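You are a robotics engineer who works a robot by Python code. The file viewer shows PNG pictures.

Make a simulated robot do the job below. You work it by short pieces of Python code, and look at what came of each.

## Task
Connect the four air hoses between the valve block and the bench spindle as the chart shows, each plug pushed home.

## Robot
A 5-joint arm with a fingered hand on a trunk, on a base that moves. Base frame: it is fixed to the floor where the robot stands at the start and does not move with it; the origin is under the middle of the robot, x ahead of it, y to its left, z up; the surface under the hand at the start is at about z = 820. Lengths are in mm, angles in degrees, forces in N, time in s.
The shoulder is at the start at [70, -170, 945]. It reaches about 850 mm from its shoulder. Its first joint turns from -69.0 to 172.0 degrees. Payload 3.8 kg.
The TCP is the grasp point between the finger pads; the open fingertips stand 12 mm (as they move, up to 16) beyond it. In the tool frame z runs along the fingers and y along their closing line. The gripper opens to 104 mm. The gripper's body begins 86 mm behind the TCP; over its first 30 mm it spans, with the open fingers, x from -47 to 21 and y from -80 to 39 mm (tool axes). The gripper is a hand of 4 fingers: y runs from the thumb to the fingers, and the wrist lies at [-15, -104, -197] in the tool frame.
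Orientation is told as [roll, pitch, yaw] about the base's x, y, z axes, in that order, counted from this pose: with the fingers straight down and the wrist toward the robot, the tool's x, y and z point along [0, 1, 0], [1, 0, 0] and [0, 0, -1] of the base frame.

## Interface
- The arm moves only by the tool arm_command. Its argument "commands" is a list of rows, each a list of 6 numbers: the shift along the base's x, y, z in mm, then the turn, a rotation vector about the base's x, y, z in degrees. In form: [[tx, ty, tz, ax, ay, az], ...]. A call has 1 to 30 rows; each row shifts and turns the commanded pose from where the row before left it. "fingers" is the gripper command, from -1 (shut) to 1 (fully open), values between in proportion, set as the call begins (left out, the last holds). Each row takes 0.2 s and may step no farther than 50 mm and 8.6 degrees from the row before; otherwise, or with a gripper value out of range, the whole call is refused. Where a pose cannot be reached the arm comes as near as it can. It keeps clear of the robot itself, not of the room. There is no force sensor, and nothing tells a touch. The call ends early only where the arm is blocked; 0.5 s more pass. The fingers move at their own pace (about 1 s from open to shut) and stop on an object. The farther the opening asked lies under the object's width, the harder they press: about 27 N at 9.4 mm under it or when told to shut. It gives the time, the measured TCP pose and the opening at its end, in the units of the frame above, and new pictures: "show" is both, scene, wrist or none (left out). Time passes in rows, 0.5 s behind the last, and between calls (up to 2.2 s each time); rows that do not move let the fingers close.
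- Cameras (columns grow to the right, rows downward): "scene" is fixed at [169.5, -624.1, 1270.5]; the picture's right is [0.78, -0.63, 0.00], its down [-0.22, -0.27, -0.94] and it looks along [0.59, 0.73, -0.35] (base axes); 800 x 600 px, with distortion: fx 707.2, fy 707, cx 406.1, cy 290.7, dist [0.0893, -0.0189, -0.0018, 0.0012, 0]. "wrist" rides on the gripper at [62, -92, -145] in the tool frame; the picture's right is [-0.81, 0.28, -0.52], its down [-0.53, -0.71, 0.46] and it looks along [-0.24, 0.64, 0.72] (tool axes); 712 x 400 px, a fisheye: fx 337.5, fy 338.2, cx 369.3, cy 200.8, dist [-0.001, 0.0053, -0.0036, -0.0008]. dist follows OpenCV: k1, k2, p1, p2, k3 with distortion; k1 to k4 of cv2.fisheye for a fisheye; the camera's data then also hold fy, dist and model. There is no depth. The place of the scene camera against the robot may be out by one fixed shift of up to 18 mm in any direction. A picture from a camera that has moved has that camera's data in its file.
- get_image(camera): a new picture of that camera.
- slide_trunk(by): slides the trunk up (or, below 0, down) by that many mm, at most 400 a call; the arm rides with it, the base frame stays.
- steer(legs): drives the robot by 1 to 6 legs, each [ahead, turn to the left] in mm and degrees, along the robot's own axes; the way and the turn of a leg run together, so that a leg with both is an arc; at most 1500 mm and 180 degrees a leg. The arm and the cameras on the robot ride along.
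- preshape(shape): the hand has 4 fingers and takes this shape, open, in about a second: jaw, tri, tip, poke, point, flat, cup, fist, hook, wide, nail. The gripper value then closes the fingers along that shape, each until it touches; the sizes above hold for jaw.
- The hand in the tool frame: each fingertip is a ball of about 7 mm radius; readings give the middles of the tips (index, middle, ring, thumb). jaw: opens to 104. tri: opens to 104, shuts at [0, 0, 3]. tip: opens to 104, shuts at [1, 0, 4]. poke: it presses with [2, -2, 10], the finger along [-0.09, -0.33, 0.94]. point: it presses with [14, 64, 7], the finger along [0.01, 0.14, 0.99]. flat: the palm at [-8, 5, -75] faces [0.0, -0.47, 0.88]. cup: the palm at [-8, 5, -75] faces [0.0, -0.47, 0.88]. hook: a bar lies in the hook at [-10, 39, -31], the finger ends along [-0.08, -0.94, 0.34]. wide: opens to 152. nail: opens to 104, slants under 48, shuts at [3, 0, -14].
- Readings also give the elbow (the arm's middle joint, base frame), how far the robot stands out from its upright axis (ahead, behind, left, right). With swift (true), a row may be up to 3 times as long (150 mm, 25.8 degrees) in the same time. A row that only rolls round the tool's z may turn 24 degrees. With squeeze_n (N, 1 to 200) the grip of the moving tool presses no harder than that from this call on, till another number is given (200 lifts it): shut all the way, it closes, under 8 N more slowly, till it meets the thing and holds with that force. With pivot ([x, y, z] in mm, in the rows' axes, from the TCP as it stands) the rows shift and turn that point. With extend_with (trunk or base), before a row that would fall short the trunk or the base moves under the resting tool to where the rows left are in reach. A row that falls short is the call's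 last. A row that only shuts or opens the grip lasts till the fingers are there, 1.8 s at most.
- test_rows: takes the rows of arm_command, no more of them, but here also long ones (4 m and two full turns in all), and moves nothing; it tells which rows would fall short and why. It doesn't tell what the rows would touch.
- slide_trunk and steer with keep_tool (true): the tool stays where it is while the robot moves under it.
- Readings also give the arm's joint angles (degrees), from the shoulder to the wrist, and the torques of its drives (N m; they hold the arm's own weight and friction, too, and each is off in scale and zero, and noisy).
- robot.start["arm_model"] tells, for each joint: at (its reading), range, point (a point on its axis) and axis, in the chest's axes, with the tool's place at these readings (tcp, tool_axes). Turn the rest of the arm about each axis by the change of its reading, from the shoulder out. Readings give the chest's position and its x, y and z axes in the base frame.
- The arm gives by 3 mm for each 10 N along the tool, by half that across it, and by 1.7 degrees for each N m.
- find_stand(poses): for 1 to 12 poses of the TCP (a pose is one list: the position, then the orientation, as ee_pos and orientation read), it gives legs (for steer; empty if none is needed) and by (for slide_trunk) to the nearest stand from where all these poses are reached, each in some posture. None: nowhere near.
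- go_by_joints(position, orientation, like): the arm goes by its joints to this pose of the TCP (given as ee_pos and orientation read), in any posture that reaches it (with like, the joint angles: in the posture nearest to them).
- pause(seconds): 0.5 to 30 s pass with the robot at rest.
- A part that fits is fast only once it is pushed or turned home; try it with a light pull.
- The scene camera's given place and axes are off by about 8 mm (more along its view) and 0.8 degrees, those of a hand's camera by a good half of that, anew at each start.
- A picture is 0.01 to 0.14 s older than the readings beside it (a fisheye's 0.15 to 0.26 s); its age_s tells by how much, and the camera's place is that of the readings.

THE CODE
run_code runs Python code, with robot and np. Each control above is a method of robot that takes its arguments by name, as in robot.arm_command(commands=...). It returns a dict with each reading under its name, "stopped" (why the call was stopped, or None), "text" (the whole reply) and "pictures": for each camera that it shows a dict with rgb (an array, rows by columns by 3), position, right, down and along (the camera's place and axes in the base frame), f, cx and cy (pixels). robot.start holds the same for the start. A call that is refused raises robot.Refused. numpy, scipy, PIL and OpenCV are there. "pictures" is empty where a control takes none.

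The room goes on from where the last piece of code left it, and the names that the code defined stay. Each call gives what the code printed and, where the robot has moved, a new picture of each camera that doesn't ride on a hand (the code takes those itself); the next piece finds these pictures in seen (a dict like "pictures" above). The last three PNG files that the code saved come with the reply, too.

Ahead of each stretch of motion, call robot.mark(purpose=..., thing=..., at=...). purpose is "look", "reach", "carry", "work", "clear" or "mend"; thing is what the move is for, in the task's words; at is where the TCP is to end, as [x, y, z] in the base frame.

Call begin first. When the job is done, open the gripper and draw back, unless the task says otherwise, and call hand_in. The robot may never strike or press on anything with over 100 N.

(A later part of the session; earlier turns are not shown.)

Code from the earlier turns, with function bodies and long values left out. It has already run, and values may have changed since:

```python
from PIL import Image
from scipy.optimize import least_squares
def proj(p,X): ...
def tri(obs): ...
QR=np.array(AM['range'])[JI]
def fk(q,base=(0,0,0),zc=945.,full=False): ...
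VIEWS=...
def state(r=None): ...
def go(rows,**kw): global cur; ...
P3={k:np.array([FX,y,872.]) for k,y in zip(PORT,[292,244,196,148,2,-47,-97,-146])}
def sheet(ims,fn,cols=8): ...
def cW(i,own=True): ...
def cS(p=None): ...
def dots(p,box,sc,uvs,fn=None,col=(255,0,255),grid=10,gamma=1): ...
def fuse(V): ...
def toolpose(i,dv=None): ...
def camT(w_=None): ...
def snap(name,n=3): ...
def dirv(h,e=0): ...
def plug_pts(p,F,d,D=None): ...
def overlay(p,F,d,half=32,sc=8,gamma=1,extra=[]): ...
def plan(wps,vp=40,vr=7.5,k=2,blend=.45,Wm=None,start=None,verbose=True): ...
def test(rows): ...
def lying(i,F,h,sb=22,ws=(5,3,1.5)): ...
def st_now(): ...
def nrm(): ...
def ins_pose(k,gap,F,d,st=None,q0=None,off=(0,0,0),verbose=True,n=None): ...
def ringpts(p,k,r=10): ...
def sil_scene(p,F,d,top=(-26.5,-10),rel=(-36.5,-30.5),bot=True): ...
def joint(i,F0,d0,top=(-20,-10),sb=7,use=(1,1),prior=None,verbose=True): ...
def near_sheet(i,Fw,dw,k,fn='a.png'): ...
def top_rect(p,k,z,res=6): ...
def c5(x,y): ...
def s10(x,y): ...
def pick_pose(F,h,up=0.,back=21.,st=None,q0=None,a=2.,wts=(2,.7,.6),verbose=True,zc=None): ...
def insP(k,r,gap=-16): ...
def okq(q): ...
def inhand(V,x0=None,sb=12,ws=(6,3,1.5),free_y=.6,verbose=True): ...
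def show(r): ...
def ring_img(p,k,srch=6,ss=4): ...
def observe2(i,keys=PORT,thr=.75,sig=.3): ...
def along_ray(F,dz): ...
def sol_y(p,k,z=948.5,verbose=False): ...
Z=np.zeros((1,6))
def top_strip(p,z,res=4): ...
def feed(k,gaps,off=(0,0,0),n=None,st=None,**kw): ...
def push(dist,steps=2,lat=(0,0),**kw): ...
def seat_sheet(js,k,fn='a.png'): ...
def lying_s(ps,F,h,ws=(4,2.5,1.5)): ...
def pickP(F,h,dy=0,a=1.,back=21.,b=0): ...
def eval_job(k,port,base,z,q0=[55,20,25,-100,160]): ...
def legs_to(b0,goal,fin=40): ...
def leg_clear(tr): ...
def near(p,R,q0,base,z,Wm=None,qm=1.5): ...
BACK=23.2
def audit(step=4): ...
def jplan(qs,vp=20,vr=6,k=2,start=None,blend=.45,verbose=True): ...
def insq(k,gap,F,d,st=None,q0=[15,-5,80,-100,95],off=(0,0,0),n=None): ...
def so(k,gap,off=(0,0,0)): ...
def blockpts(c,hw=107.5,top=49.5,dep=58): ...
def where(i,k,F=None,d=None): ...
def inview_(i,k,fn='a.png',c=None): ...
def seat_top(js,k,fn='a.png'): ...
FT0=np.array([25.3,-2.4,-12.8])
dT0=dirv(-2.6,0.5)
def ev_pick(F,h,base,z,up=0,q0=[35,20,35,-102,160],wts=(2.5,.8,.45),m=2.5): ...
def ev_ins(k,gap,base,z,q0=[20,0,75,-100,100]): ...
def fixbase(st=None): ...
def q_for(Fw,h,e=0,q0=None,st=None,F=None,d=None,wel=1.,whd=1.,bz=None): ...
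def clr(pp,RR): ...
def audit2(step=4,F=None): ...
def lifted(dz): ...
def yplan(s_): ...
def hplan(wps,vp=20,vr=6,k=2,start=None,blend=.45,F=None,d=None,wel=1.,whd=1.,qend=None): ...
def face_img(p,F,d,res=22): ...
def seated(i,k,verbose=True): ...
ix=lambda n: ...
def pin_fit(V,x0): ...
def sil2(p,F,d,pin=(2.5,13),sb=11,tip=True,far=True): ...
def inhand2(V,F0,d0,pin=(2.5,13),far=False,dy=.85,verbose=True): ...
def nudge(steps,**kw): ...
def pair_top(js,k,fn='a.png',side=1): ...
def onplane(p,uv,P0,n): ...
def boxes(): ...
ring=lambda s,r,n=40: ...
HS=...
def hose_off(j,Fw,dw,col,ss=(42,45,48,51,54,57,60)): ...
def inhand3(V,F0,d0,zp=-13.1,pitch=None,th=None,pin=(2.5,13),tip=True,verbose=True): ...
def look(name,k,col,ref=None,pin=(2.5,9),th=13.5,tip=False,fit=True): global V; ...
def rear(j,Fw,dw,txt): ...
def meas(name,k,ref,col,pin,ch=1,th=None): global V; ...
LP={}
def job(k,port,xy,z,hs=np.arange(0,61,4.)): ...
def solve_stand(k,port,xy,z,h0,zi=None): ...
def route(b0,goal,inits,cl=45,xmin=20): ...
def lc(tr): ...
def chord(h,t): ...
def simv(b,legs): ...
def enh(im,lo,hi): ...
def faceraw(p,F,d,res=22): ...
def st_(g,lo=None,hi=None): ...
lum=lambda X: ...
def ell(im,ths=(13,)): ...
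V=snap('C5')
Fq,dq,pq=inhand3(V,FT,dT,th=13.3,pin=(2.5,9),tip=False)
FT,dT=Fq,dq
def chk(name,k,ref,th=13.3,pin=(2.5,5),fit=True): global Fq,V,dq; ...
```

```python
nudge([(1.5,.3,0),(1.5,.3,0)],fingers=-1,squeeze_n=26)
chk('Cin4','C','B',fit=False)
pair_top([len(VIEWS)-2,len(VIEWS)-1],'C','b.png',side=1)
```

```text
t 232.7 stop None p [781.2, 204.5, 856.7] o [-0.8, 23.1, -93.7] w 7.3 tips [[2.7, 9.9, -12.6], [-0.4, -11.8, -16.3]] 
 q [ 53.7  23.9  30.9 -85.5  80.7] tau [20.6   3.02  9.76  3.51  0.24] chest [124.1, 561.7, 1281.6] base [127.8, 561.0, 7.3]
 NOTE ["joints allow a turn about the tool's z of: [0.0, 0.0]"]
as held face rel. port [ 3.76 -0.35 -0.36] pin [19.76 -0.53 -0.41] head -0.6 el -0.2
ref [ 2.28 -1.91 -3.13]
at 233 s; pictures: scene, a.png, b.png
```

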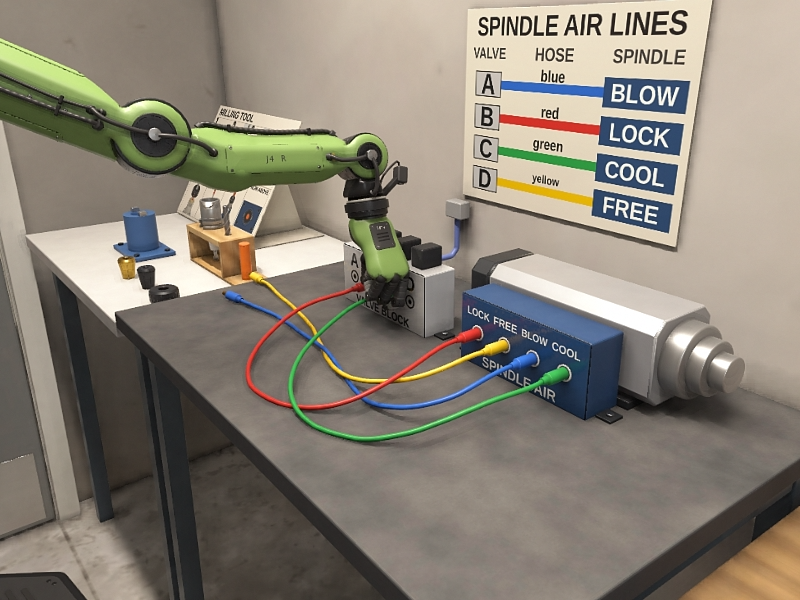

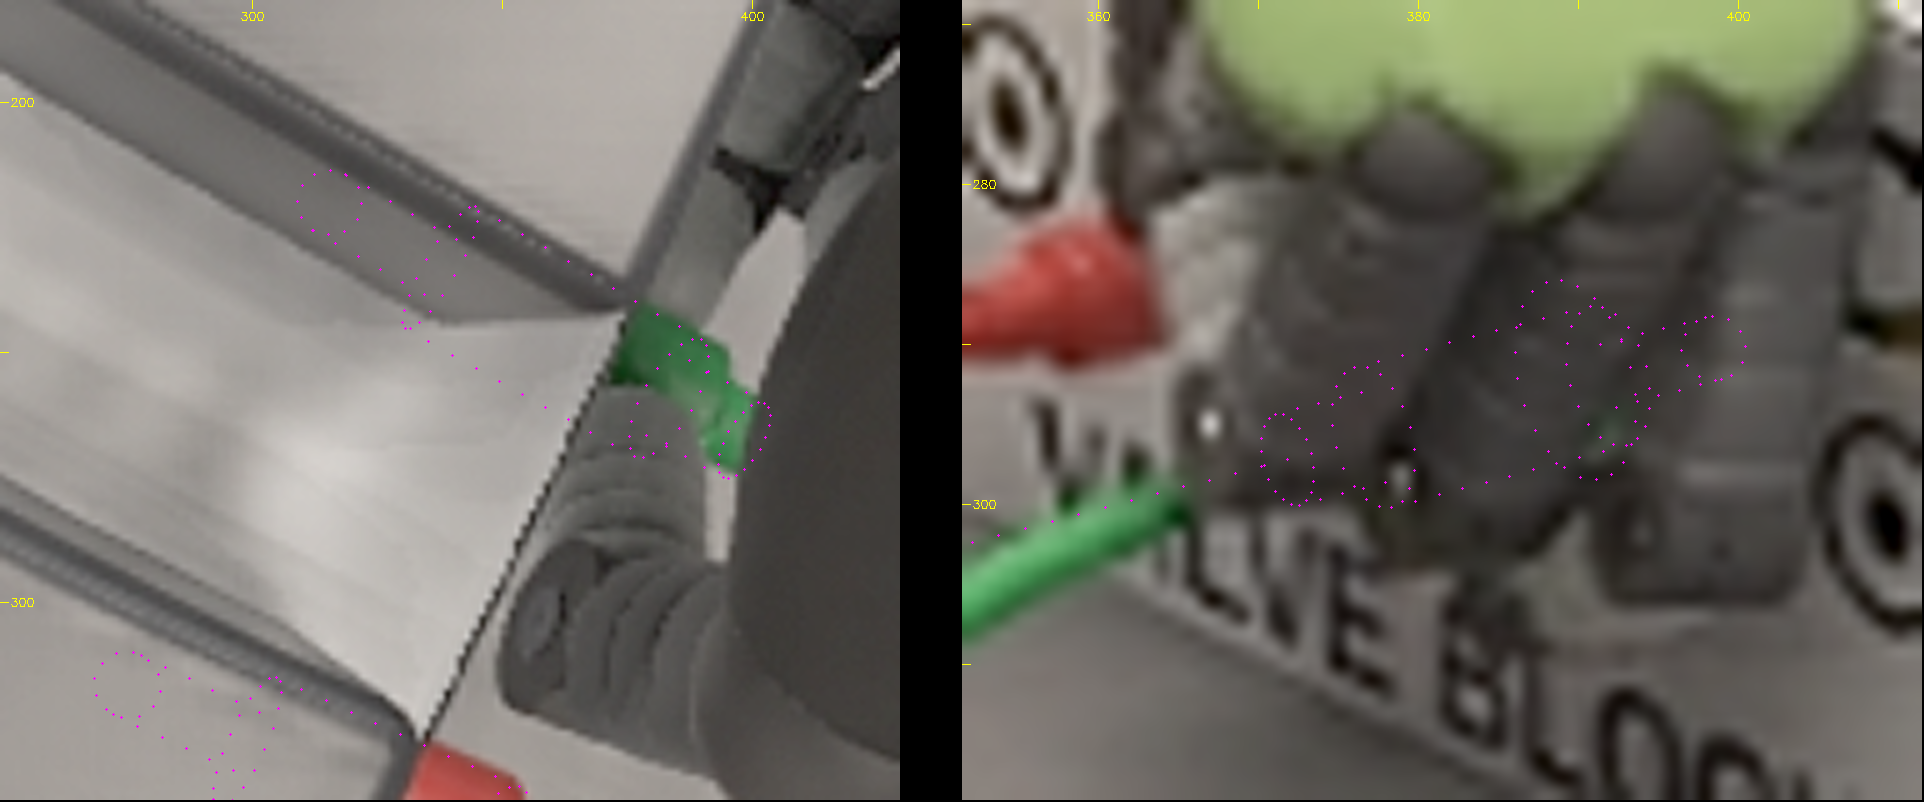

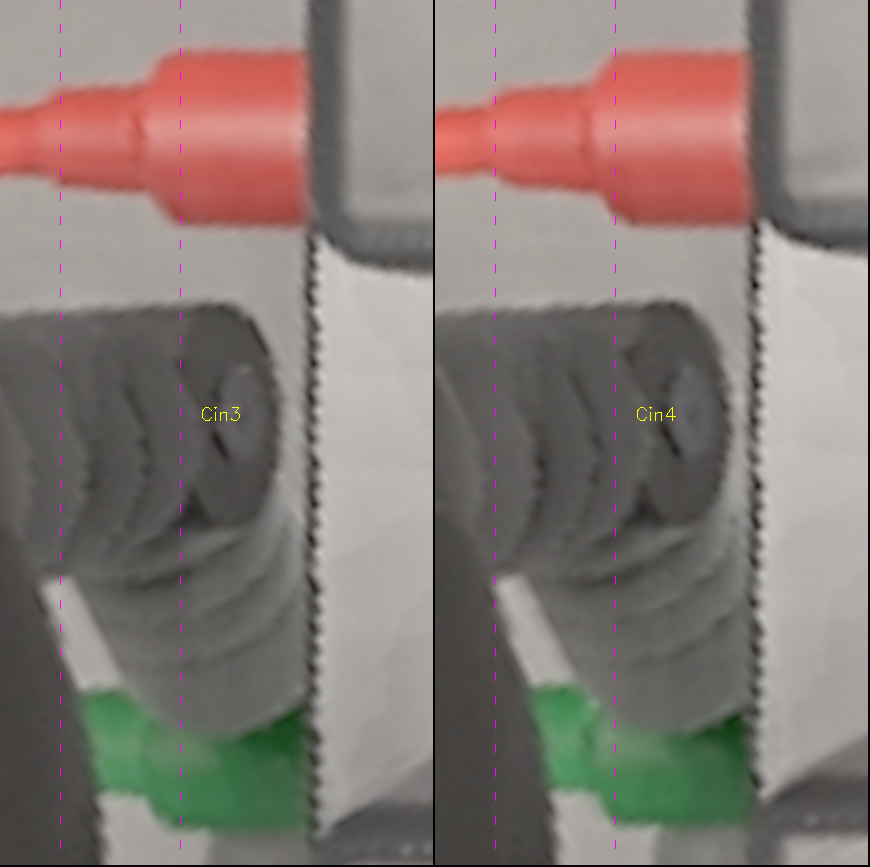

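```python
nudge([(-4.5,-.8,-.2),(-4,-.4,-.2),(-4,0,0)],fingers=-1,squeeze_n=14)
chk('Cpull','C','B',fit=False)
pair_top([len(VIEWS)-2,len(VIEWS)-1],'C','b.png',side=1)
```

```text
t 234.0 stop None p [773.6, 203.1, 857.1] o [-0.7, 21.1, -93.7] w 7.1 tips [[11.6, 9.0, -13.6], [4.8, -14.2, -15.6]] 
 q [ 48.3  24.3  41.1 -90.4  81.9] tau [16.01  4.95  5.9  -0.21 -0.35] chest [130.4, 561.3, 1281.4] base [127.9, 561.0, 7.3]
 NOTE ["joints allow a turn about the tool's z of: [0.0, 0.0]"]
as held face rel. port [-3.14 -1.49  0.  ] pin [12.85 -1.7  -0.05] head -0.7 el -0.2
ref [ 1.01 -0.19 -0.02]
at 234 s; pictures: scene, a.png, b.png
```

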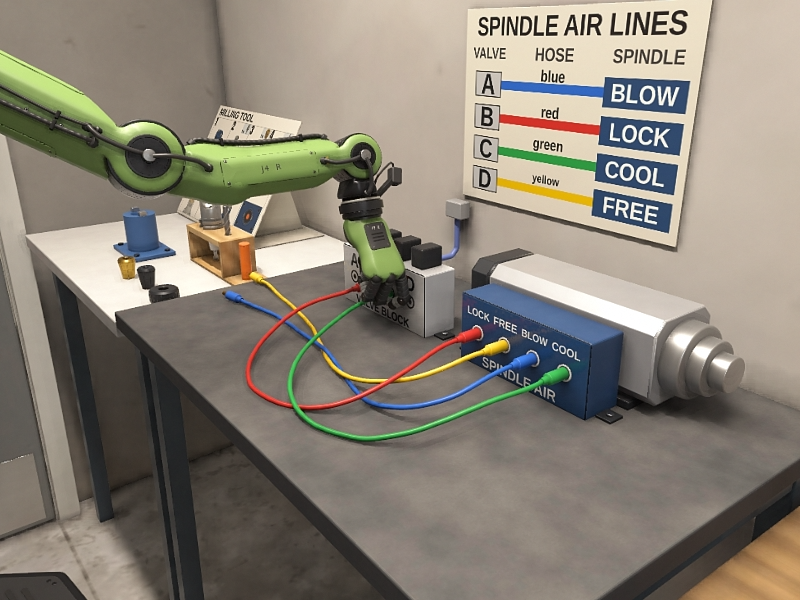

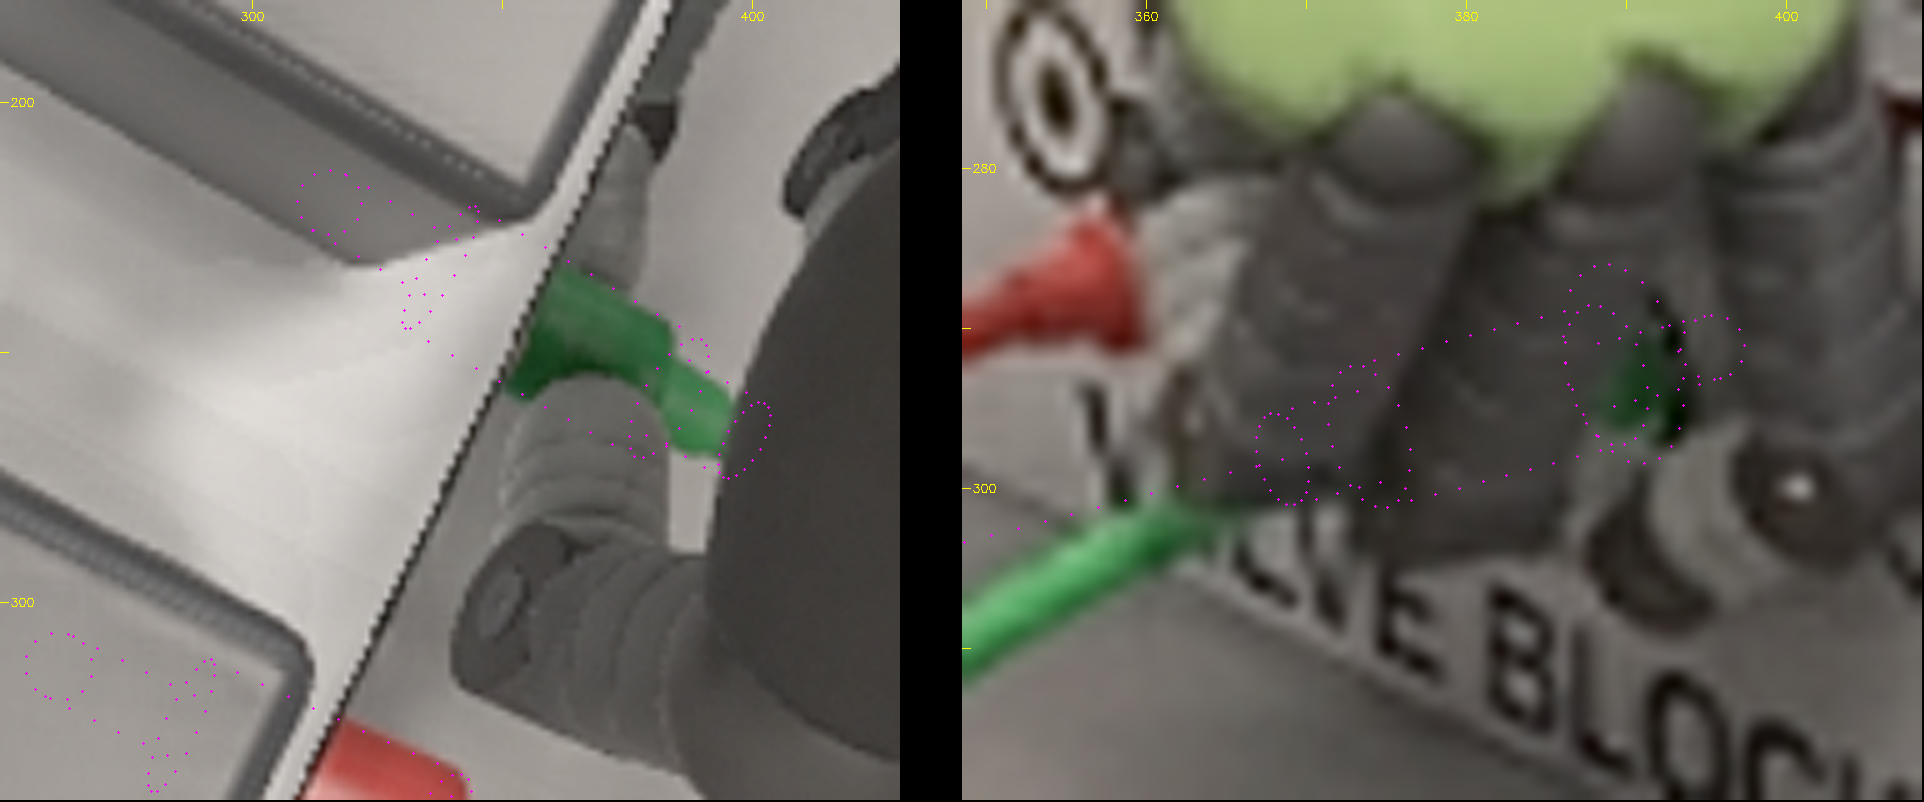

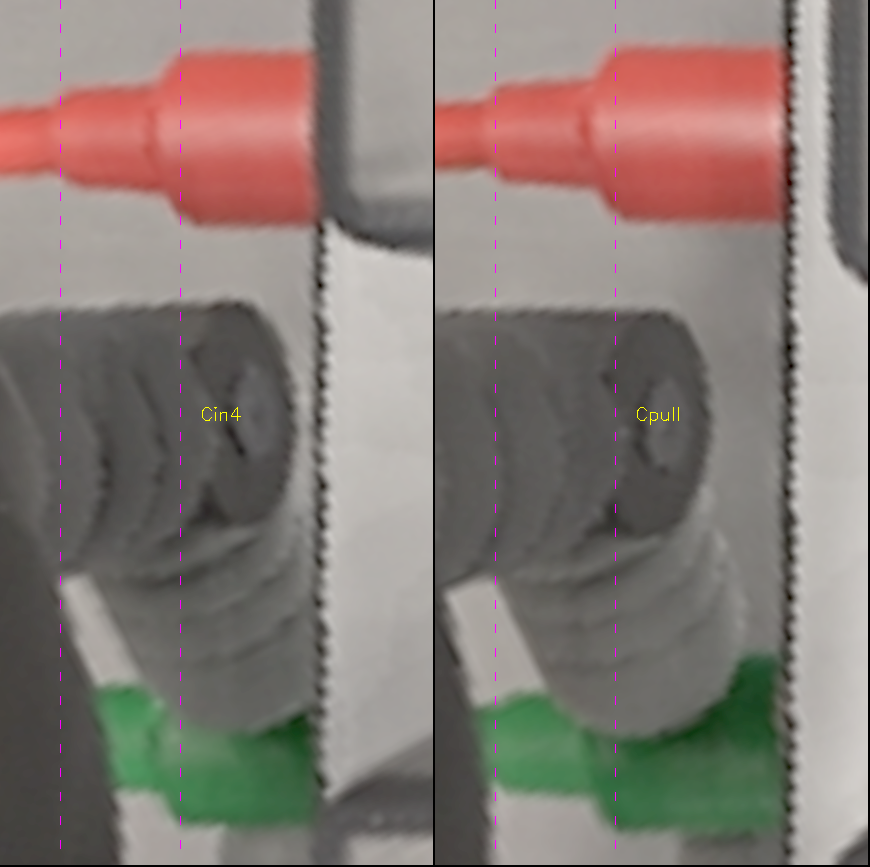

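```python
bb,zz=fixbase();print(bb,zz,LP['y'])
for xy in [(128,561),(110,559),(90,556),(110,590),(140,600),(160,620)]:
  for z in (1281,):
    for h in (7,12,16,20,24,28):
        b=(*xy,h);a=ev_pick(*LP['y'],b,z,q0=[10,20,90,-70,30]);c=ev_ins('D',40,b,z,q0=[25,25,65,-100,100]);c2=ev_ins('D',-24,b,z,q0=c[2])
        print(b,z,'pick %.1f'%a[0],a[1].round(1),a[2].round(),'ins %.1f/%.1f roll %.0f/%.0f'%(c[0],c2[0],c[1],c2[1]),c[2].round(),c2[2].round(),'clear %.0f'%leg_clear([b]))
```

```text
(np.float64(129.6916145115902), np.float64(561.626782056071), np.float64(6.9324274131068115)) 1281.2325002595524 (array([730.9 , 524.41, 827.  ]), np.float64(85.70253433659852))
(128, 561, 7) 1281 pick 4.6 [ 0.1  3.6 -7.9] [ 18.  -2.  87. -67.   5.] ins 0.0/2.3 roll 13/22 [ 35.  29.  61. -97.  84.] [ 59.  28.  18. -75.  77.] clear 84
(128, 561, 12) 1281 pick 3.4 [ 0.1  2.6 -5.9] [ 15.   4.  90. -69.  12.] ins 0.0/0.0 roll 7/17 [ 28.  35.  66. -98.  88.] [ 52.  32.  29. -82.  80.] clear 65
(128, 561, 16) 1281 pick 2.4 [ 0.1  1.8 -4.1] [ 13.   8.  93. -70.  18.] ins 0.0/0.0 roll 2/12 [ 23.  38.  70. -99.  92.] [ 44.  36.  39. -86.  84.] clear 49
(128, 561, 20) 1281 pick 1.3 [ 0.1  1.  -2.2] [ 11.  13.  95. -71.  24.] ins 0.0/0.0 roll -3/6 [  18.   42.   72. -100.   97.] [ 37.  40.  45. -88.  88.] clear 31
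(128, 561, 24) 1281 pick 0.1 [ 0.   0.1 -0.1] [  8.  17.  98. -73.  31.] ins 0.0/0.0 roll -9/1 [  12.   46.   74. -101.  102.] [ 31.  43.  50. -90.  92.] clear 11
(128, 561, 28) 1281 pick 1.3 [-0.1 -1.   2.2] [  5.  22. 100. -74.  39.] ins 0.0/0.0 roll -14/-5 [   6.   49.   74. -102.  107.] [ 24.  47.  52. -91.  97.] clear 1
(110, 559, 7) 1281 pick 4.5 [ 0.1  3.5 -7.9] [ 21.  -2.  82. -65.   5.] ins 0.0/6.7 roll 15/21 [ 40.  29.  53. -94.  82.] [ 59.  27.  18. -70.  78.] clear 102
(110, 559, 12) 1281 pick 3.3 [ 0.1  2.6 -5.8] [ 18.   4.  86. -67.  12.] ins 0.0/3.3 roll 9/19 [ 33.  34.  59. -96.  86.] [ 58.  32.  18. -73.  79.] clear 83
(110, 559, 16) 1281 pick 2.3 [ 0.1  1.8 -4. ] [ 16.   8.  89. -69.  18.] ins 0.0/0.8 roll 4/17 [ 28.  38.  63. -97.  90.] [ 56.  36.  18. -75.  80.] clear 67
(110, 559, 20) 1281 pick 1.2 [ 0.   0.9 -2. ] [ 14.  13.  91. -70.  24.] ins 0.0/0.0 roll -1/11 [ 22.  41.  66. -98.  95.] [ 46.  39.  31. -82.  84.] clear 48
(110, 559, 24) 1281 pick 0.1 [-0.  -0.   0.1] [ 11.  17.  94. -72.  30.] ins 0.0/0.0 roll -6/5 [ 16.  45.  68. -99.  99.] [ 38.  43.  39. -85.  89.] clear 28
(110, 559, 28) 1281 pick 1.4 [-0.1 -1.1  2.4] [  8.  22.  96. -73.  38.] ins 0.0/0.0 roll -12/-1 [ 11.  48.  69. -99. 104.] [ 31.  46.  43. -86.  93.] clear 11
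(90, 556, 7) 1281 pick 4.5 [ 0.1  3.5 -7.9] [ 25.  -2.  76. -63.   5.] ins 0.0/11.7 roll 18/21 [ 46.  28.  42. -89.  80.] [ 58.  27.  18. -65.  80.] clear 122
(90, 556, 12) 1281 pick 3.3 [ 0.1  2.6 -5.8] [ 22.   4.  80. -65.  11.] ins 0.0/8.2 roll 12/19 [ 39.  33.  50. -92.  84.] [ 57.  31.  18. -68.  80.] clear 104
(90, 556, 16) 1281 pick 2.3 [ 0.1  1.8 -4. ] [ 20.   8.  84. -67.  17.] ins 0.0/5.6 roll 7/17 [ 33.  37.  55. -94.  88.] [ 56.  35.  18. -70.  81.] clear 87
(90, 556, 20) 1281 pick 1.2 [ 0.   0.9 -2. ] [ 17.  12.  86. -68.  23.] ins 0.0/3.2 roll 2/14 [ 28.  40.  59. -95.  92.] [ 54.  39.  18. -72.  82.] clear 68
(90, 556, 24) 1281 pick 0.1 [-0.  -0.1  0.2] [ 14.  17.  89. -70.  29.] ins 0.0/1.1 roll -3/12 [ 22.  44.  62. -96.  96.] [ 52.  43.  18. -74.  83.] clear 48
(90, 556, 28) 1281 pick 1.5 [-0.1 -1.2  2.6] [ 11.  22.  91. -72.  36.] ins 0.0/0.0 roll -9/6 [ 16.  47.  63. -97. 101.] [ 43.  46.  26. -78.  87.] clear 30
(110, 590, 7) 1281 pick 2.8 [ 0.   2.2 -4.9] [ 20.   1.  83. -66.   7.] ins 0.0/9.5 roll 14/19 [ 42.  31.  48. -90.  80.] [ 58.  29.  18. -66.  77.] clear 98
(110, 590, 12) 1281 pick 1.6 [ 0.   1.2 -2.7] [ 17.   7.  87. -68.  14.] ins 0.0/6.0 roll 8/17 [ 34.  36.  55. -92.  85.] [ 56.  34.  18. -69.  78.] clear 77
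(110, 590, 16) 1281 pick 0.5 [ 0.   0.4 -0.8] [ 15.  11.  90. -69.  20.] ins 0.0/3.5 roll 3/15 [ 28.  40.  59. -93.  89.] [ 55.  38.  18. -71.  79.] clear 58
(110, 590, 20) 1281 pick 0.7 [-0.  -0.6  1.3] [ 12.  16.  92. -71.  27.] ins 0.0/1.2 roll -3/12 [ 22.  43.  62. -94.  93.] [ 53.  42.  18. -72.  80.] clear 38
(110, 590, 24) 1281 pick 2.0 [-0.1 -1.6  3.5] [  9.  21.  94. -73.  34.] ins 0.0/0.0 roll -8/6 [ 16.  47.  64. -95.  98.] [ 43.  45.  28. -78.  85.] clear 22
(110, 590, 28) 1281 pick 3.5 [-0.2 -2.8  5.9] [  6.  25.  96. -74.  41.] ins 0.0/0.0 roll -14/-1 [ 10.  50.  66. -95. 104.] [ 34.  48.  36. -81.  90.] clear 11
(140, 600, 7) 1281 pick 2.4 [ 0.   1.9 -4.2] [ 15.   2.  91. -69.   8.] ins 0.0/2.9 roll 10/20 [ 33.  33.  61. -94.  82.] [ 58.  31.  18. -73.  75.] clear 67
(140, 600, 12) 1281 pick 1.2 [ 0.   0.9 -2. ] [ 12.   8.  94. -70.  16.] ins 0.0/0.0 roll 3/16 [ 26.  38.  66. -96.  88.] [ 52.  35.  25. -78.  77.] clear 46
(140, 600, 16) 1281 pick 0.1 [ 0.   0.1 -0.2] [ 10.  12.  97. -71.  22.] ins 0.0/0.0 roll -2/9 [ 20.  42.  69. -96.  92.] [ 42.  39.  38. -83.  82.] clear 26
(140, 600, 20) 1281 pick 1.1 [-0.  -0.8  1.8] [  7.  17.  99. -73.  29.] ins 0.0/0.0 roll -7/3 [ 14.  46.  71. -97.  98.] [ 35.  43.  44. -85.  87.] clear 6
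(140, 600, 24) 1281 pick 2.4 [-0.1 -1.8  4. ] [  4.  22. 101. -74.  37.] ins 0.0/0.0 roll -13/-3 [  8.  49.  72. -98. 103.] [ 28.  46.  49. -87.  92.] clear -4
(140, 600, 28) 1281 pick 3.8 [-0.3 -3.   6.3] [  1.  27. 103. -76.  44.] ins 0.0/0.0 roll -19/-9 [  2.  52.  73. -99. 109.] [ 21.  49.  51. -88.  97.] clear -11
(160, 620, 7) 1281 pick 1.3 [ 0.   1.  -2.3] [ 11.   4.  96. -70.  10.] ins 0.0/0.0 roll 6/19 [ 28.  35.  65. -95.  84.] [ 58.  33.  18. -75.  73.] clear 45
(160, 620, 12) 1281 pick 0.1 [ 0.   0.1 -0.1] [  8.  10.  99. -72.  18.] ins 0.0/0.0 roll -0/10 [ 21.  40.  70. -96.  89.] [ 42.  37.  40. -84.  80.] clear 22
(160, 620, 16) 1281 pick 1.0 [-0.  -0.8  1.7] [  6.  15. 101. -73.  25.] ins 0.0/0.0 roll -5/4 [ 15.  44.  73. -96.  95.] [ 35.  41.  47. -86.  85.] clear 2
(160, 620, 20) 1281 pick 2.2 [-0.1 -1.7  3.7] [  3.  20. 103. -74.  32.] ins 0.0/0.0 roll -11/-1 [  9.  48.  74. -97. 100.] [ 28.  45.  51. -87.  89.] clear -9
(160, 620, 24) 1281 pick 3.4 [-0.2 -2.7  5.8] [ -0.  24. 105. -75.  40.] ins 0.0/0.0 roll -17/-7 [  2.  51.  75. -98. 106.] [ 21.  48.  54. -88.  95.] clear -18
(160, 620, 28) 1281 pick 4.9 [-0.4 -4.   8. ] [ -4.  29. 107. -77.  48.] ins 0.0/0.0 roll -22/-13 [ -4.  54.  75. -99. 112.] [ 14.  51.  56. -88. 100.] clear -24
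at 234 s; pictures: none, as the robot has not moved
```

```python
def ev_ins2(k,gap,base,z,F,d,q0=[20,0,75,-100,100]):
    n=nrm();tgt=P3[k]-(gap+16)*n
    def res(qq):
        pp,RR=fk(qq,base,z);return np.r_[pp+RR@F-tgt,np.degrees(RR@d-n)]
    lo,hi=QR[:,0]+2.5,QR[:,1]-2.5;lo[2]=18
    o=least_squares(res,np.clip(q0,lo+.01,hi-.01),bounds=(lo,hi),max_nfev=40);pp,RR=fk(o.x,base,z)
    return np.abs(o.fun).max(),np.degrees(np.arctan2(RR[1,2],-RR[2,2])),o.x
Fy,hy=LP['y']
for h in (6.9,11,14,17):
  for z in (1281,1255):
    b=(129.7,561.6,h);a=ev_pick(Fy,hy,b,z,q0=[10,20,90,-70,30]);pp,RR=fk(a[2],b,z);d1=RR.T@dirv(hy)
    print('h',h,z,'pick err',a[1].round(1),a[2].round(),'in-hand yaw %.1f pitch %.1f'%(np.degrees(d1[1]),np.degrees(d1[2])))
    for yaw,pit in ((np.degrees(d1[1]),np.degrees(d1[2])),(np.degrees(d1[1])/2,np.degrees(d1[2])),(0,0),(8,0),(8,-4)):
        d2=dirv(yaw,pit);F2=np.array([3,-1.3,-13.1])+23*d2;c=ev_ins2('D',26,b,z,F2,d2,[25,25,65,-100,100]);c2=ev_ins2('D',-25,b,z,F2,d2,c[2])
        print('    yaw %.0f pit %.0f ins %.1f/%.1f roll %.0f/%.0f'%(yaw,pit,c[0],c2[0],c[1],c2[1]),c[2].round(),c2[2].round())
```

```text
h 6.9 1281 pick err [ 0.1  3.6 -7.9] [ 18.  -2.  87. -67.   5.] in-hand yaw 7.9 pitch 4.6
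    yaw 8 pit 5 ins 0.0/0.0 roll 10/15 [ 30.  30.  68. -89.  79.] [ 44.  28.  45. -80.  75.]
    yaw 4 pit 5 ins 0.0/0.0 roll 11/17 [ 32.  30.  66. -91.  82.] [ 47.  28.  40. -80.  77.]
    yaw 0 pit 0 ins 0.0/1.3 roll 14/22 [ 37.  29.  57. -94.  80.] [ 59.  28.  18. -75.  74.]
    yaw 8 pit 0 ins 0.0/0.0 roll 11/18 [ 33.  30.  63. -91.  75.] [ 51.  28.  34. -79.  70.]
    yaw 8 pit -4 ins 0.0/1.1 roll 13/21 [ 37.  29.  57. -93.  72.] [ 59.  28.  18. -73.  66.]
h 6.9 1255 pick err [ 0.1  3.6 -8. ] [ 18.  -2.  91. -72.   5.] in-hand yaw 8.0 pitch 4.6
    yaw 8 pit 5 ins 0.0/0.0 roll 9/15 [ 30.  31.  72. -94.  78.] [ 44.  29.  50. -85.  74.]
    yaw 4 pit 5 ins 0.0/0.0 roll 10/16 [ 32.  31.  69. -95.  81.] [ 46.  28.  46. -86.  77.]
    yaw 0 pit 0 ins 0.0/0.0 roll 13/22 [ 38.  30.  61. -98.  80.] [ 58.  28.  26. -83.  74.]
    yaw 8 pit 0 ins 0.0/0.0 roll 11/17 [ 34.  30.  67. -96.  74.] [ 49.  28.  41. -85.  70.]
    yaw 8 pit -4 ins 0.0/0.0 roll 13/21 [ 37.  30.  62. -97.  71.] [ 57.  28.  27. -82.  66.]
h 11 1281 pick err [ 0.1  2.8 -6.3] [ 16.   3.  90. -68.  10.] in-hand yaw 6.3 pitch 3.8
    yaw 6 pit 4 ins 0.0/0.0 roll 6/12 [ 26.  34.  70. -91.  83.] [ 40.  32.  48. -82.  78.]
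    yaw 3 pit 4 ins 0.0/0.0 roll 7/13 [ 27.  34.  68. -93.  85.] [ 42.  32.  45. -83.  80.]
    yaw 0 pit 0 ins 0.0/0.0 roll 9/17 [ 32.  33.  62. -95.  84.] [ 51.  32.  31. -82.  78.]
    yaw 8 pit 0 ins 0.0/0.0 roll 7/13 [ 28.  34.  67. -92.  79.] [ 44.  32.  43. -82.  73.]
    yaw 8 pit -4 ins 0.0/0.0 roll 8/16 [ 32.  33.  62. -94.  75.] [ 50.  32.  32. -81.  69.]
h 11 1255 pick err [ 0.1  2.8 -6.2] [ 16.   3.  94. -73.  10.] in-hand yaw 6.1 pitch 3.7
    yaw 6 pit 4 ins 0.0/0.0 roll 5/11 [ 27.  35.  74. -96.  83.] [ 40.  33.  53. -87.  78.]
    yaw 3 pit 4 ins 0.0/0.0 roll 6/12 [ 28.  35.  72. -97.  85.] [ 42.  33.  50. -88.  80.]
    yaw 0 pit 0 ins 0.0/0.0 roll 8/16 [  32.   34.   66. -100.   83.] [ 49.  32.  39. -88.  78.]
    yaw 8 pit 0 ins 0.0/0.0 roll 6/12 [ 29.  35.  71. -97.  78.] [ 43.  33.  49. -87.  73.]
    yaw 8 pit -4 ins 0.0/0.0 roll 8/15 [ 32.  34.  66. -98.  74.] [ 49.  32.  40. -87.  69.]
h 14 1281 pick err [ 0.1  2.2 -5. ] [ 14.   6.  92. -69.  15.] in-hand yaw 5.0 pitch 3.2
    yaw 5 pit 3 ins 0.0/0.0 roll 3/9 [ 23.  37.  71. -93.  87.] [ 37.  35.  50. -84.  81.]
    yaw 2 pit 3 ins 0.0/0.0 roll 4/10 [ 24.  37.  70. -94.  88.] [ 39.  35.  48. -85.  83.]
    yaw 0 pit 0 ins 0.0/0.0 roll 5/13 [ 28.  36.  65. -96.  87.] [ 45.  34.  38. -85.  80.]
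    yaw 8 pit 0 ins 0.0/0.0 roll 3/10 [ 24.  37.  69. -93.  82.] [ 39.  35.  48. -84.  76.]
    yaw 8 pit -4 ins 0.0/0.0 roll 5/12 [ 28.  36.  65. -95.  78.] [ 45.  34.  39. -83.  72.]
h 14 1255 pick err [ 0.1  2.1 -4.7] [ 15.   6.  96. -74.  15.] in-hand yaw 4.7 pitch 3.1
    yaw 5 pit 3 ins 0.0/0.0 roll 2/8 [ 24.  38.  75. -97.  86.] [ 38.  36.  55. -89.  81.]
    yaw 2 pit 3 ins 0.0/0.0 roll 3/9 [ 25.  38.  73. -98.  88.] [ 39.  36.  53. -90.  82.]
    yaw 0 pit 0 ins 0.0/0.0 roll 5/12 [  28.   37.   69. -100.   86.] [ 44.  35.  45. -90.  80.]
    yaw 8 pit 0 ins 0.0/0.0 roll 2/9 [ 25.  38.  73. -97.  81.] [ 39.  36.  53. -89.  76.]
    yaw 8 pit -4 ins 0.0/0.0 roll 4/11 [ 28.  38.  69. -99.  77.] [ 44.  35.  45. -89.  71.]
h 17 1281 pick err [ 0.1  1.6 -3.6] [ 12.   9.  94. -70.  20.] in-hand yaw 3.6 pitch 2.6
    yaw 4 pit 3 ins 0.0/0.0 roll -0/6 [ 20.  40.  72. -94.  90.] [ 35.  38.  52. -86.  84.]
    yaw 2 pit 3 ins 0.0/0.0 roll 0/7 [ 21.  40.  71. -95.  91.] [ 36.  37.  50. -86.  85.]
    yaw 0 pit 0 ins 0.0/0.0 roll 2/9 [ 24.  39.  67. -97.  90.] [ 40.  37.  44. -87.  83.]
    yaw 8 pit 0 ins 0.0/0.0 roll -0/6 [ 20.  40.  72. -94.  85.] [ 35.  38.  51. -85.  79.]
    yaw 8 pit -4 ins 0.0/0.0 roll 1/8 [ 24.  39.  68. -95.  81.] [ 40.  37.  44. -85.  74.]
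h 17 1255 pick err [ 0.1  1.4 -3.2] [ 13.  10.  98. -75.  20.] in-hand yaw 3.2 pitch 2.4
    yaw 3 pit 2 ins 0.0/0.0 roll -1/6 [ 21.  41.  75. -99.  90.] [ 35.  39.  56. -91.  84.]
    yaw 2 pit 2 ins 0.0/0.0 roll -1/6 [ 22.  41.  74. -99.  91.] [ 36.  39.  55. -91.  84.]
    yaw 0 pit 0 ins 0.0/0.0 roll 1/8 [  24.   40.   71. -101.   89.] [ 39.  38.  49. -92.  83.]
    yaw 8 pit 0 ins 0.0/0.0 roll -1/5 [ 21.  41.  75. -98.  84.] [ 35.  39.  56. -90.  78.]
    yaw 8 pit -4 ins 0.0/0.0 roll -0/7 [  24.   41.   71. -100.   80.] [ 39.  38.  50. -90.  74.]
at 234 s; pictures: none, as the robot has not moved
```

```python
FT=FT0.copy();dT=dT0.copy();st=st_now()
p,R,q,b,z=state();Fw=p+R@FT;d_=R@dT;hd=np.degrees(np.arctan2(d_[1],d_[0]));print(Fw,hd)
q1=q_for(Fw-14*R[:,2]-3*nrm(),hd,0);q2=q_for(Fw-36*R[:,2]-12*nrm()+[0,0,6],hd,0,q0=q1);q3=q_for(np.array([745,330,935.]),35,0,q0=q2,whd=.4,wel=.3)
Ph=pick_pose(Fy,hy,22,back=BACK+4,a=1,q0=[18,-2,87,-67,5],wts=(2.5,.8,.45),st=state());qh=pick_pose.q.copy()
pick_pose(Fy,hy,60,back=BACK+25,a=1,q0=qh,wts=(2.5,.8,.45),st=state());qh0=pick_pose.q.copy()
rows=jplan([q1,q2,q3,qh0,qh],vp=30,vr=7);audit2(6);test(rows)
```

```text
[798.86 199.2  869.62] -0.8423411440059658
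q_for [ 47.   25.1  45.8 -93.5  81.7] err [ 0. -0. -0. -0. -0.]
q_for [ 44.8  26.6  54.4 -99.8  81.3] err [ 0. -0. -0. -0. -0.]
q_for [  33.3   17.9   86.1 -110.8   55.7] err [ 0.  0. -0. -0. -0.]
pick pose [730.46 496.4  836.08] pos err 0.01 rot err (roll,tilt,yaw) [ 0.05  3.5  -7.53] q [ 18.    -1.43  90.79 -71.42   5.17]
pick pose [728.83 475.15 874.1 ] pos err 0.01 rot err (roll,tilt,yaw) [ 0.04  2.52 -5.37] q [ 19.17   0.77  97.17 -79.14   7.02]
rows 19
[774. 203. 857.] pin [815. 198. 869.] head -1 el -0 roll 21 [ 48.  24.  41. -90.  82.] low 847 (10, 'valve', 7)
[773. 201. 862.] pin [814. 196. 874.] head -1 el -0 roll 21 [ 48.  25.  43. -92.  82.] low 852 (11, 'valve', 7)
[770. 198. 870.] pin [812. 193. 883.] head -1 el -0 roll 20 [ 47.  25.  46. -94.  82.] low 860 (14, 'valve', 7)
[768. 195. 879.] pin [809. 190. 892.] head -1 el 0 roll 19 [ 46.  26.  49. -96.  82.] low 870 (21, 'valve', 7)
[766. 193. 885.] pin [807. 189. 897.] head -1 el 0 roll 19 [ 46.  26.  50. -97.  82.] low 876 (25, 'sol', 7)
[761. 205. 899.] pin [802. 203. 911.] head 3 el -0 roll 18 [  43.   26.   58. -101.   79.] low 890 (27, 'sol', 7)
[754. 244. 906.] pin [795. 250. 918.] head 14 el -0 roll 19 [  40.   23.   67. -104.   71.] low 897 (26, 'valve', 4)
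[732. 318. 912.] pin [767. 340. 925.] head 36 el 1 roll 19 [  33.   17.   83. -107.   55.] low 903 (30, 'valve', 4)
[729. 403. 886.] pin [746. 440. 902.] head 68 el 5 roll 12 [ 26.   9.  92. -94.  30.] low 883 (43, 'valve', 4)
[728. 465. 874.] pin [728. 505. 890.] head 90 el 4 roll 2 [ 20.   2.  96. -82.  11.] low 879 (91, 'valve', 8)
[730. 485. 857.] pin [726. 525. 873.] head 95 el 3 roll -0 [ 19.  -0.  94. -76.   6.] low 863 (109, 'valve', 8)
[730. 490. 847.] pin [726. 530. 863.] head 95 el 4 roll -0 [ 18.  -1.  93. -74.   6.] low 853 (114, 'valve', 8)
[730. 496. 838.] pin [725. 536. 853.] head 96 el 4 roll -0 [ 18.  -1.  91. -72.   5.] low 843 (119, 'valve', 8)
[730. 497. 836.] pin [725. 537. 852.] head 96 el 4 roll -0 [ 18.  -1.  91. -71.   5.] low 842 (120, 'valve', 8)
every row is in reach
fingertips at the last pose, as now bent (base frame): [[738.0, 510.0, 850.0], [728.0, 485.0, 894.0], [727.0, 468.0, 900.0], [715.0, 501.0, 852.0]]
at 234 s; pictures: scene
```

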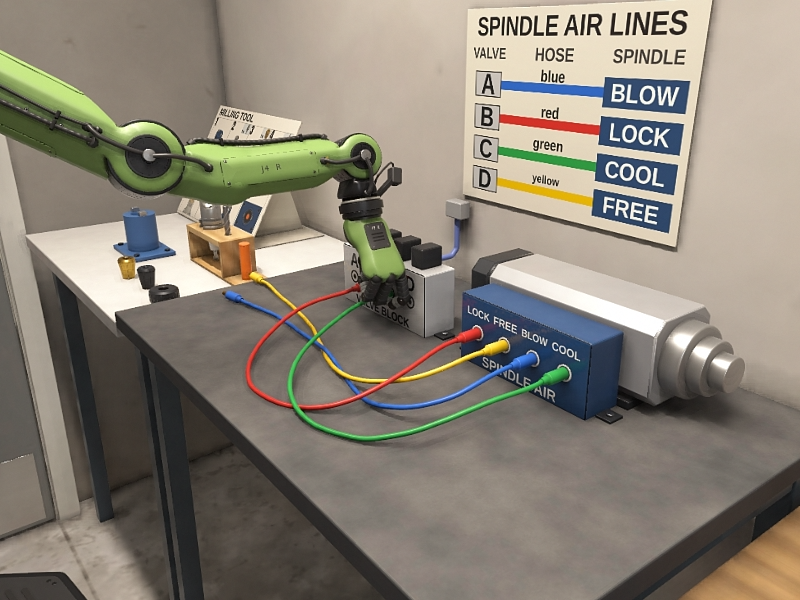

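```python
j=ix('hi_gL');pw=cW(j);ps=cS(VIEWS[-1]['s'])
for n_,uw,us in [('orange top',(155.5,64.5),(244.5,243.5)),('mill top',(110.5,6),(235.5,192)),('rack corner',(148.5,42),(255.5,236.5))]:
    X,e=tri([(pw,uw),(ps,us)]);print(n_,X.round(),np.round(e,1))
pp,RR=Ph;print((pp+HS[-3:,:3]@RR.T).round(), (pp+HS[:,:3]@RR.T)[:,1].max())
q3=q_for(np.array([728,322,935.]),35,0,q0=q2,whd=.4,wel=.3);q2=q_for(Fw-36*R[:,2]-18*nrm()+[0,0,6],hd,0,q0=q1)
rows=jplan([q1,q2,q3,qh0,qh],vp=30,vr=7);audit2(8);test(rows)
```

```text
orange top [746. 577. 874.] [0.3 0.3]
mill top [759. 648. 945.] [16.2 16.2]
rack corner [784. 609. 872.] [1.3 1.3]
[[ 628.  460. 1031.]
 [ 627.  543.  994.]
 [ 641.  515.  983.]] 543.3771264824525
q_for [  29.7   19.2   91.9 -111.9   56.3] err [ 0.  0. -0. -0. -0.]
q_for [  43.1   26.8   57.3 -101.1   81.7] err [ 0. -0. -0. -0. -0.]
rows 19
[774. 203. 857.] pin [815. 198. 869.] head -1 el -0 roll 21 [ 48.  24.  41. -90.  82.] low 847 (10, 'valve', 7)
[772. 200. 863.] pin [813. 196. 876.] head -1 el -0 roll 21 [ 48.  25.  43. -92.  82.] low 853 (11, 'valve', 7)
[768. 196. 876.] pin [809. 191. 888.] head -1 el 0 roll 20 [ 46.  25.  48. -95.  82.] low 867 (19, 'valve', 7)
[763. 193. 884.] pin [804. 188. 897.] head -1 el 0 roll 19 [ 45.  26.  52. -98.  82.] low 876 (28, 'valve', 7)
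[751. 219. 902.] pin [792. 221. 914.] head 8 el -0 roll 18 [  40.   25.   65. -104.   76.] low 894 (34, 'sol', 7)
[729. 276. 912.] pin [768. 290. 925.] head 25 el -0 roll 17 [  34.   21.   81. -108.   64.] low 905 (42, 'valve', 4)
[721. 400. 886.] pin [737. 436. 902.] head 68 el 4 roll 11 [ 24.   9.  95. -94.  30.] low 883 (45, 'valve', 4)
[728. 471. 872.] pin [726. 512. 888.] head 92 el 3 roll 1 [ 19.   1.  97. -80.   9.] low 878 (98, 'valve', 8)
[730. 488. 850.] pin [726. 529. 866.] head 95 el 4 roll -0 [ 18.  -1.  93. -74.   6.] low 856 (112, 'valve', 8)
[730. 496. 838.] pin [725. 536. 853.] head 96 el 4 roll -0 [ 18.  -1.  91. -72.   5.] low 843 (119, 'valve', 8)
[730. 497. 836.] pin [725. 537. 852.] head 96 el 4 roll -0 [ 18.  -1.  91. -71.   5.] low 842 (120, 'valve', 8)
every row is in reach
fingertips at the last pose, as now bent (base frame): [[738.0, 510.0, 850.0], [728.0, 485.0, 894.0], [727.0, 468.0, 900.0], [715.0, 501.0, 852.0]]
at 234 s; pictures: scene
```

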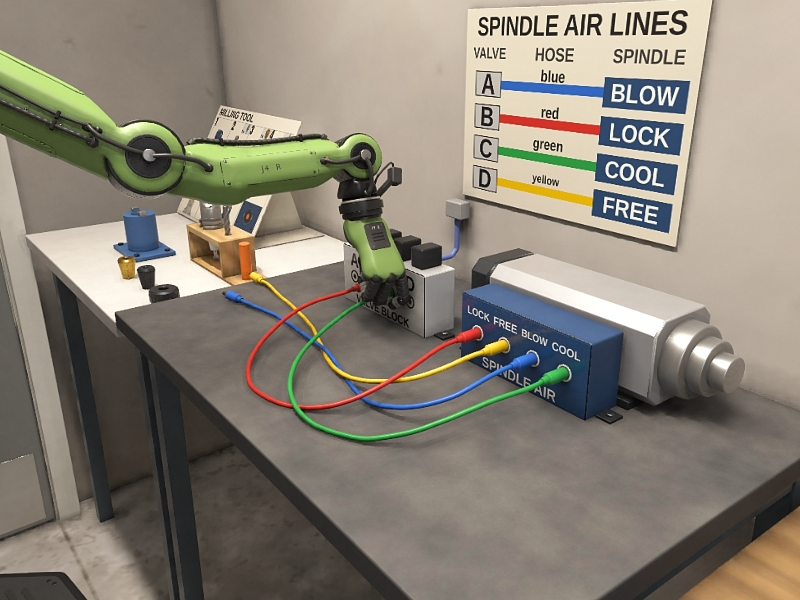

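```python
rows=jplan([q1,q2],vp=16,vr=7,k=1)
robot.mark(purpose='clear',thing='green hose plug in valve port C',at=plan.last['dense'][-1][0].round().tolist())
go(np.vstack([Z,rows]),fingers=-1+2*24/104,squeeze_n=12)
rows=jplan([q3,qh0,qh],vp=32,vr=7.3)
robot.mark(purpose='reach',thing='yellow hose, valve-end plug',at=[731,501,814])
go(rows)
V=snap('hov_yL');Image.fromarray(V['p']['rgb']).resize((1424,800),Image.BICUBIC).save('b.png')
F,h=lying(-1,Fy,hy);print(F,h);ps=cS(V['s'])
ims=[overlay(cW(-1),F,dirv(h),half=50,sc=7,gamma=1)]
for k in ('C',):
    u=proj(ps,P3[k]-15*nrm());ims.append(dots(ps,(u[0]-34,u[1]-22,u[0]+22,u[1]+16),16,[plug_pts(ps,P3[k],nrm()),plug_pts(ps,P3['B'],nrm())],gamma=.7))
sheet(ims,'a.png',2)
```

```text
rows 4
t 236.3 stop None p [754.9, 190.6, 896.5] o [-0.2, 17.6, -93.0] w 24.0 tips [[2.1, 20.3, -12.9], [1.9, -20.5, -15.0]] 
 q [  43.    26.7   57.5 -101.    81.4] tau [14.14  7.05  5.39  0.03 -0.13] chest [129.0, 562.0, 1281.5] base [127.9, 561.0, 7.3]
 NOTE ["joints allow a turn about the tool's z of: [0.0, 0.0]"]
rows 17
t 240.2 stop None p [730.9, 497.9, 835.5] o [4.5, -0.3, 3.1] w 24.0 tips [[2.1, 20.3, -12.9], [1.9, -20.5, -15.0]] 
 q [ 18.2  -1.5  90.2 -70.9   5.3] tau [10.49 -0.32  6.53  0.45 -0.13] chest [128.9, 562.3, 1281.6] base [127.9, 561.0, 7.3]
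 NOTE ["joints allow a turn about the tool's z of: [0.0, 0.0]"]
fit [730.84 524.29  86.04] rms px 0.465
[730.84 524.29 827.  ] 86.03755366390534
at 240 s; pictures: scene, b.png, a.png
```

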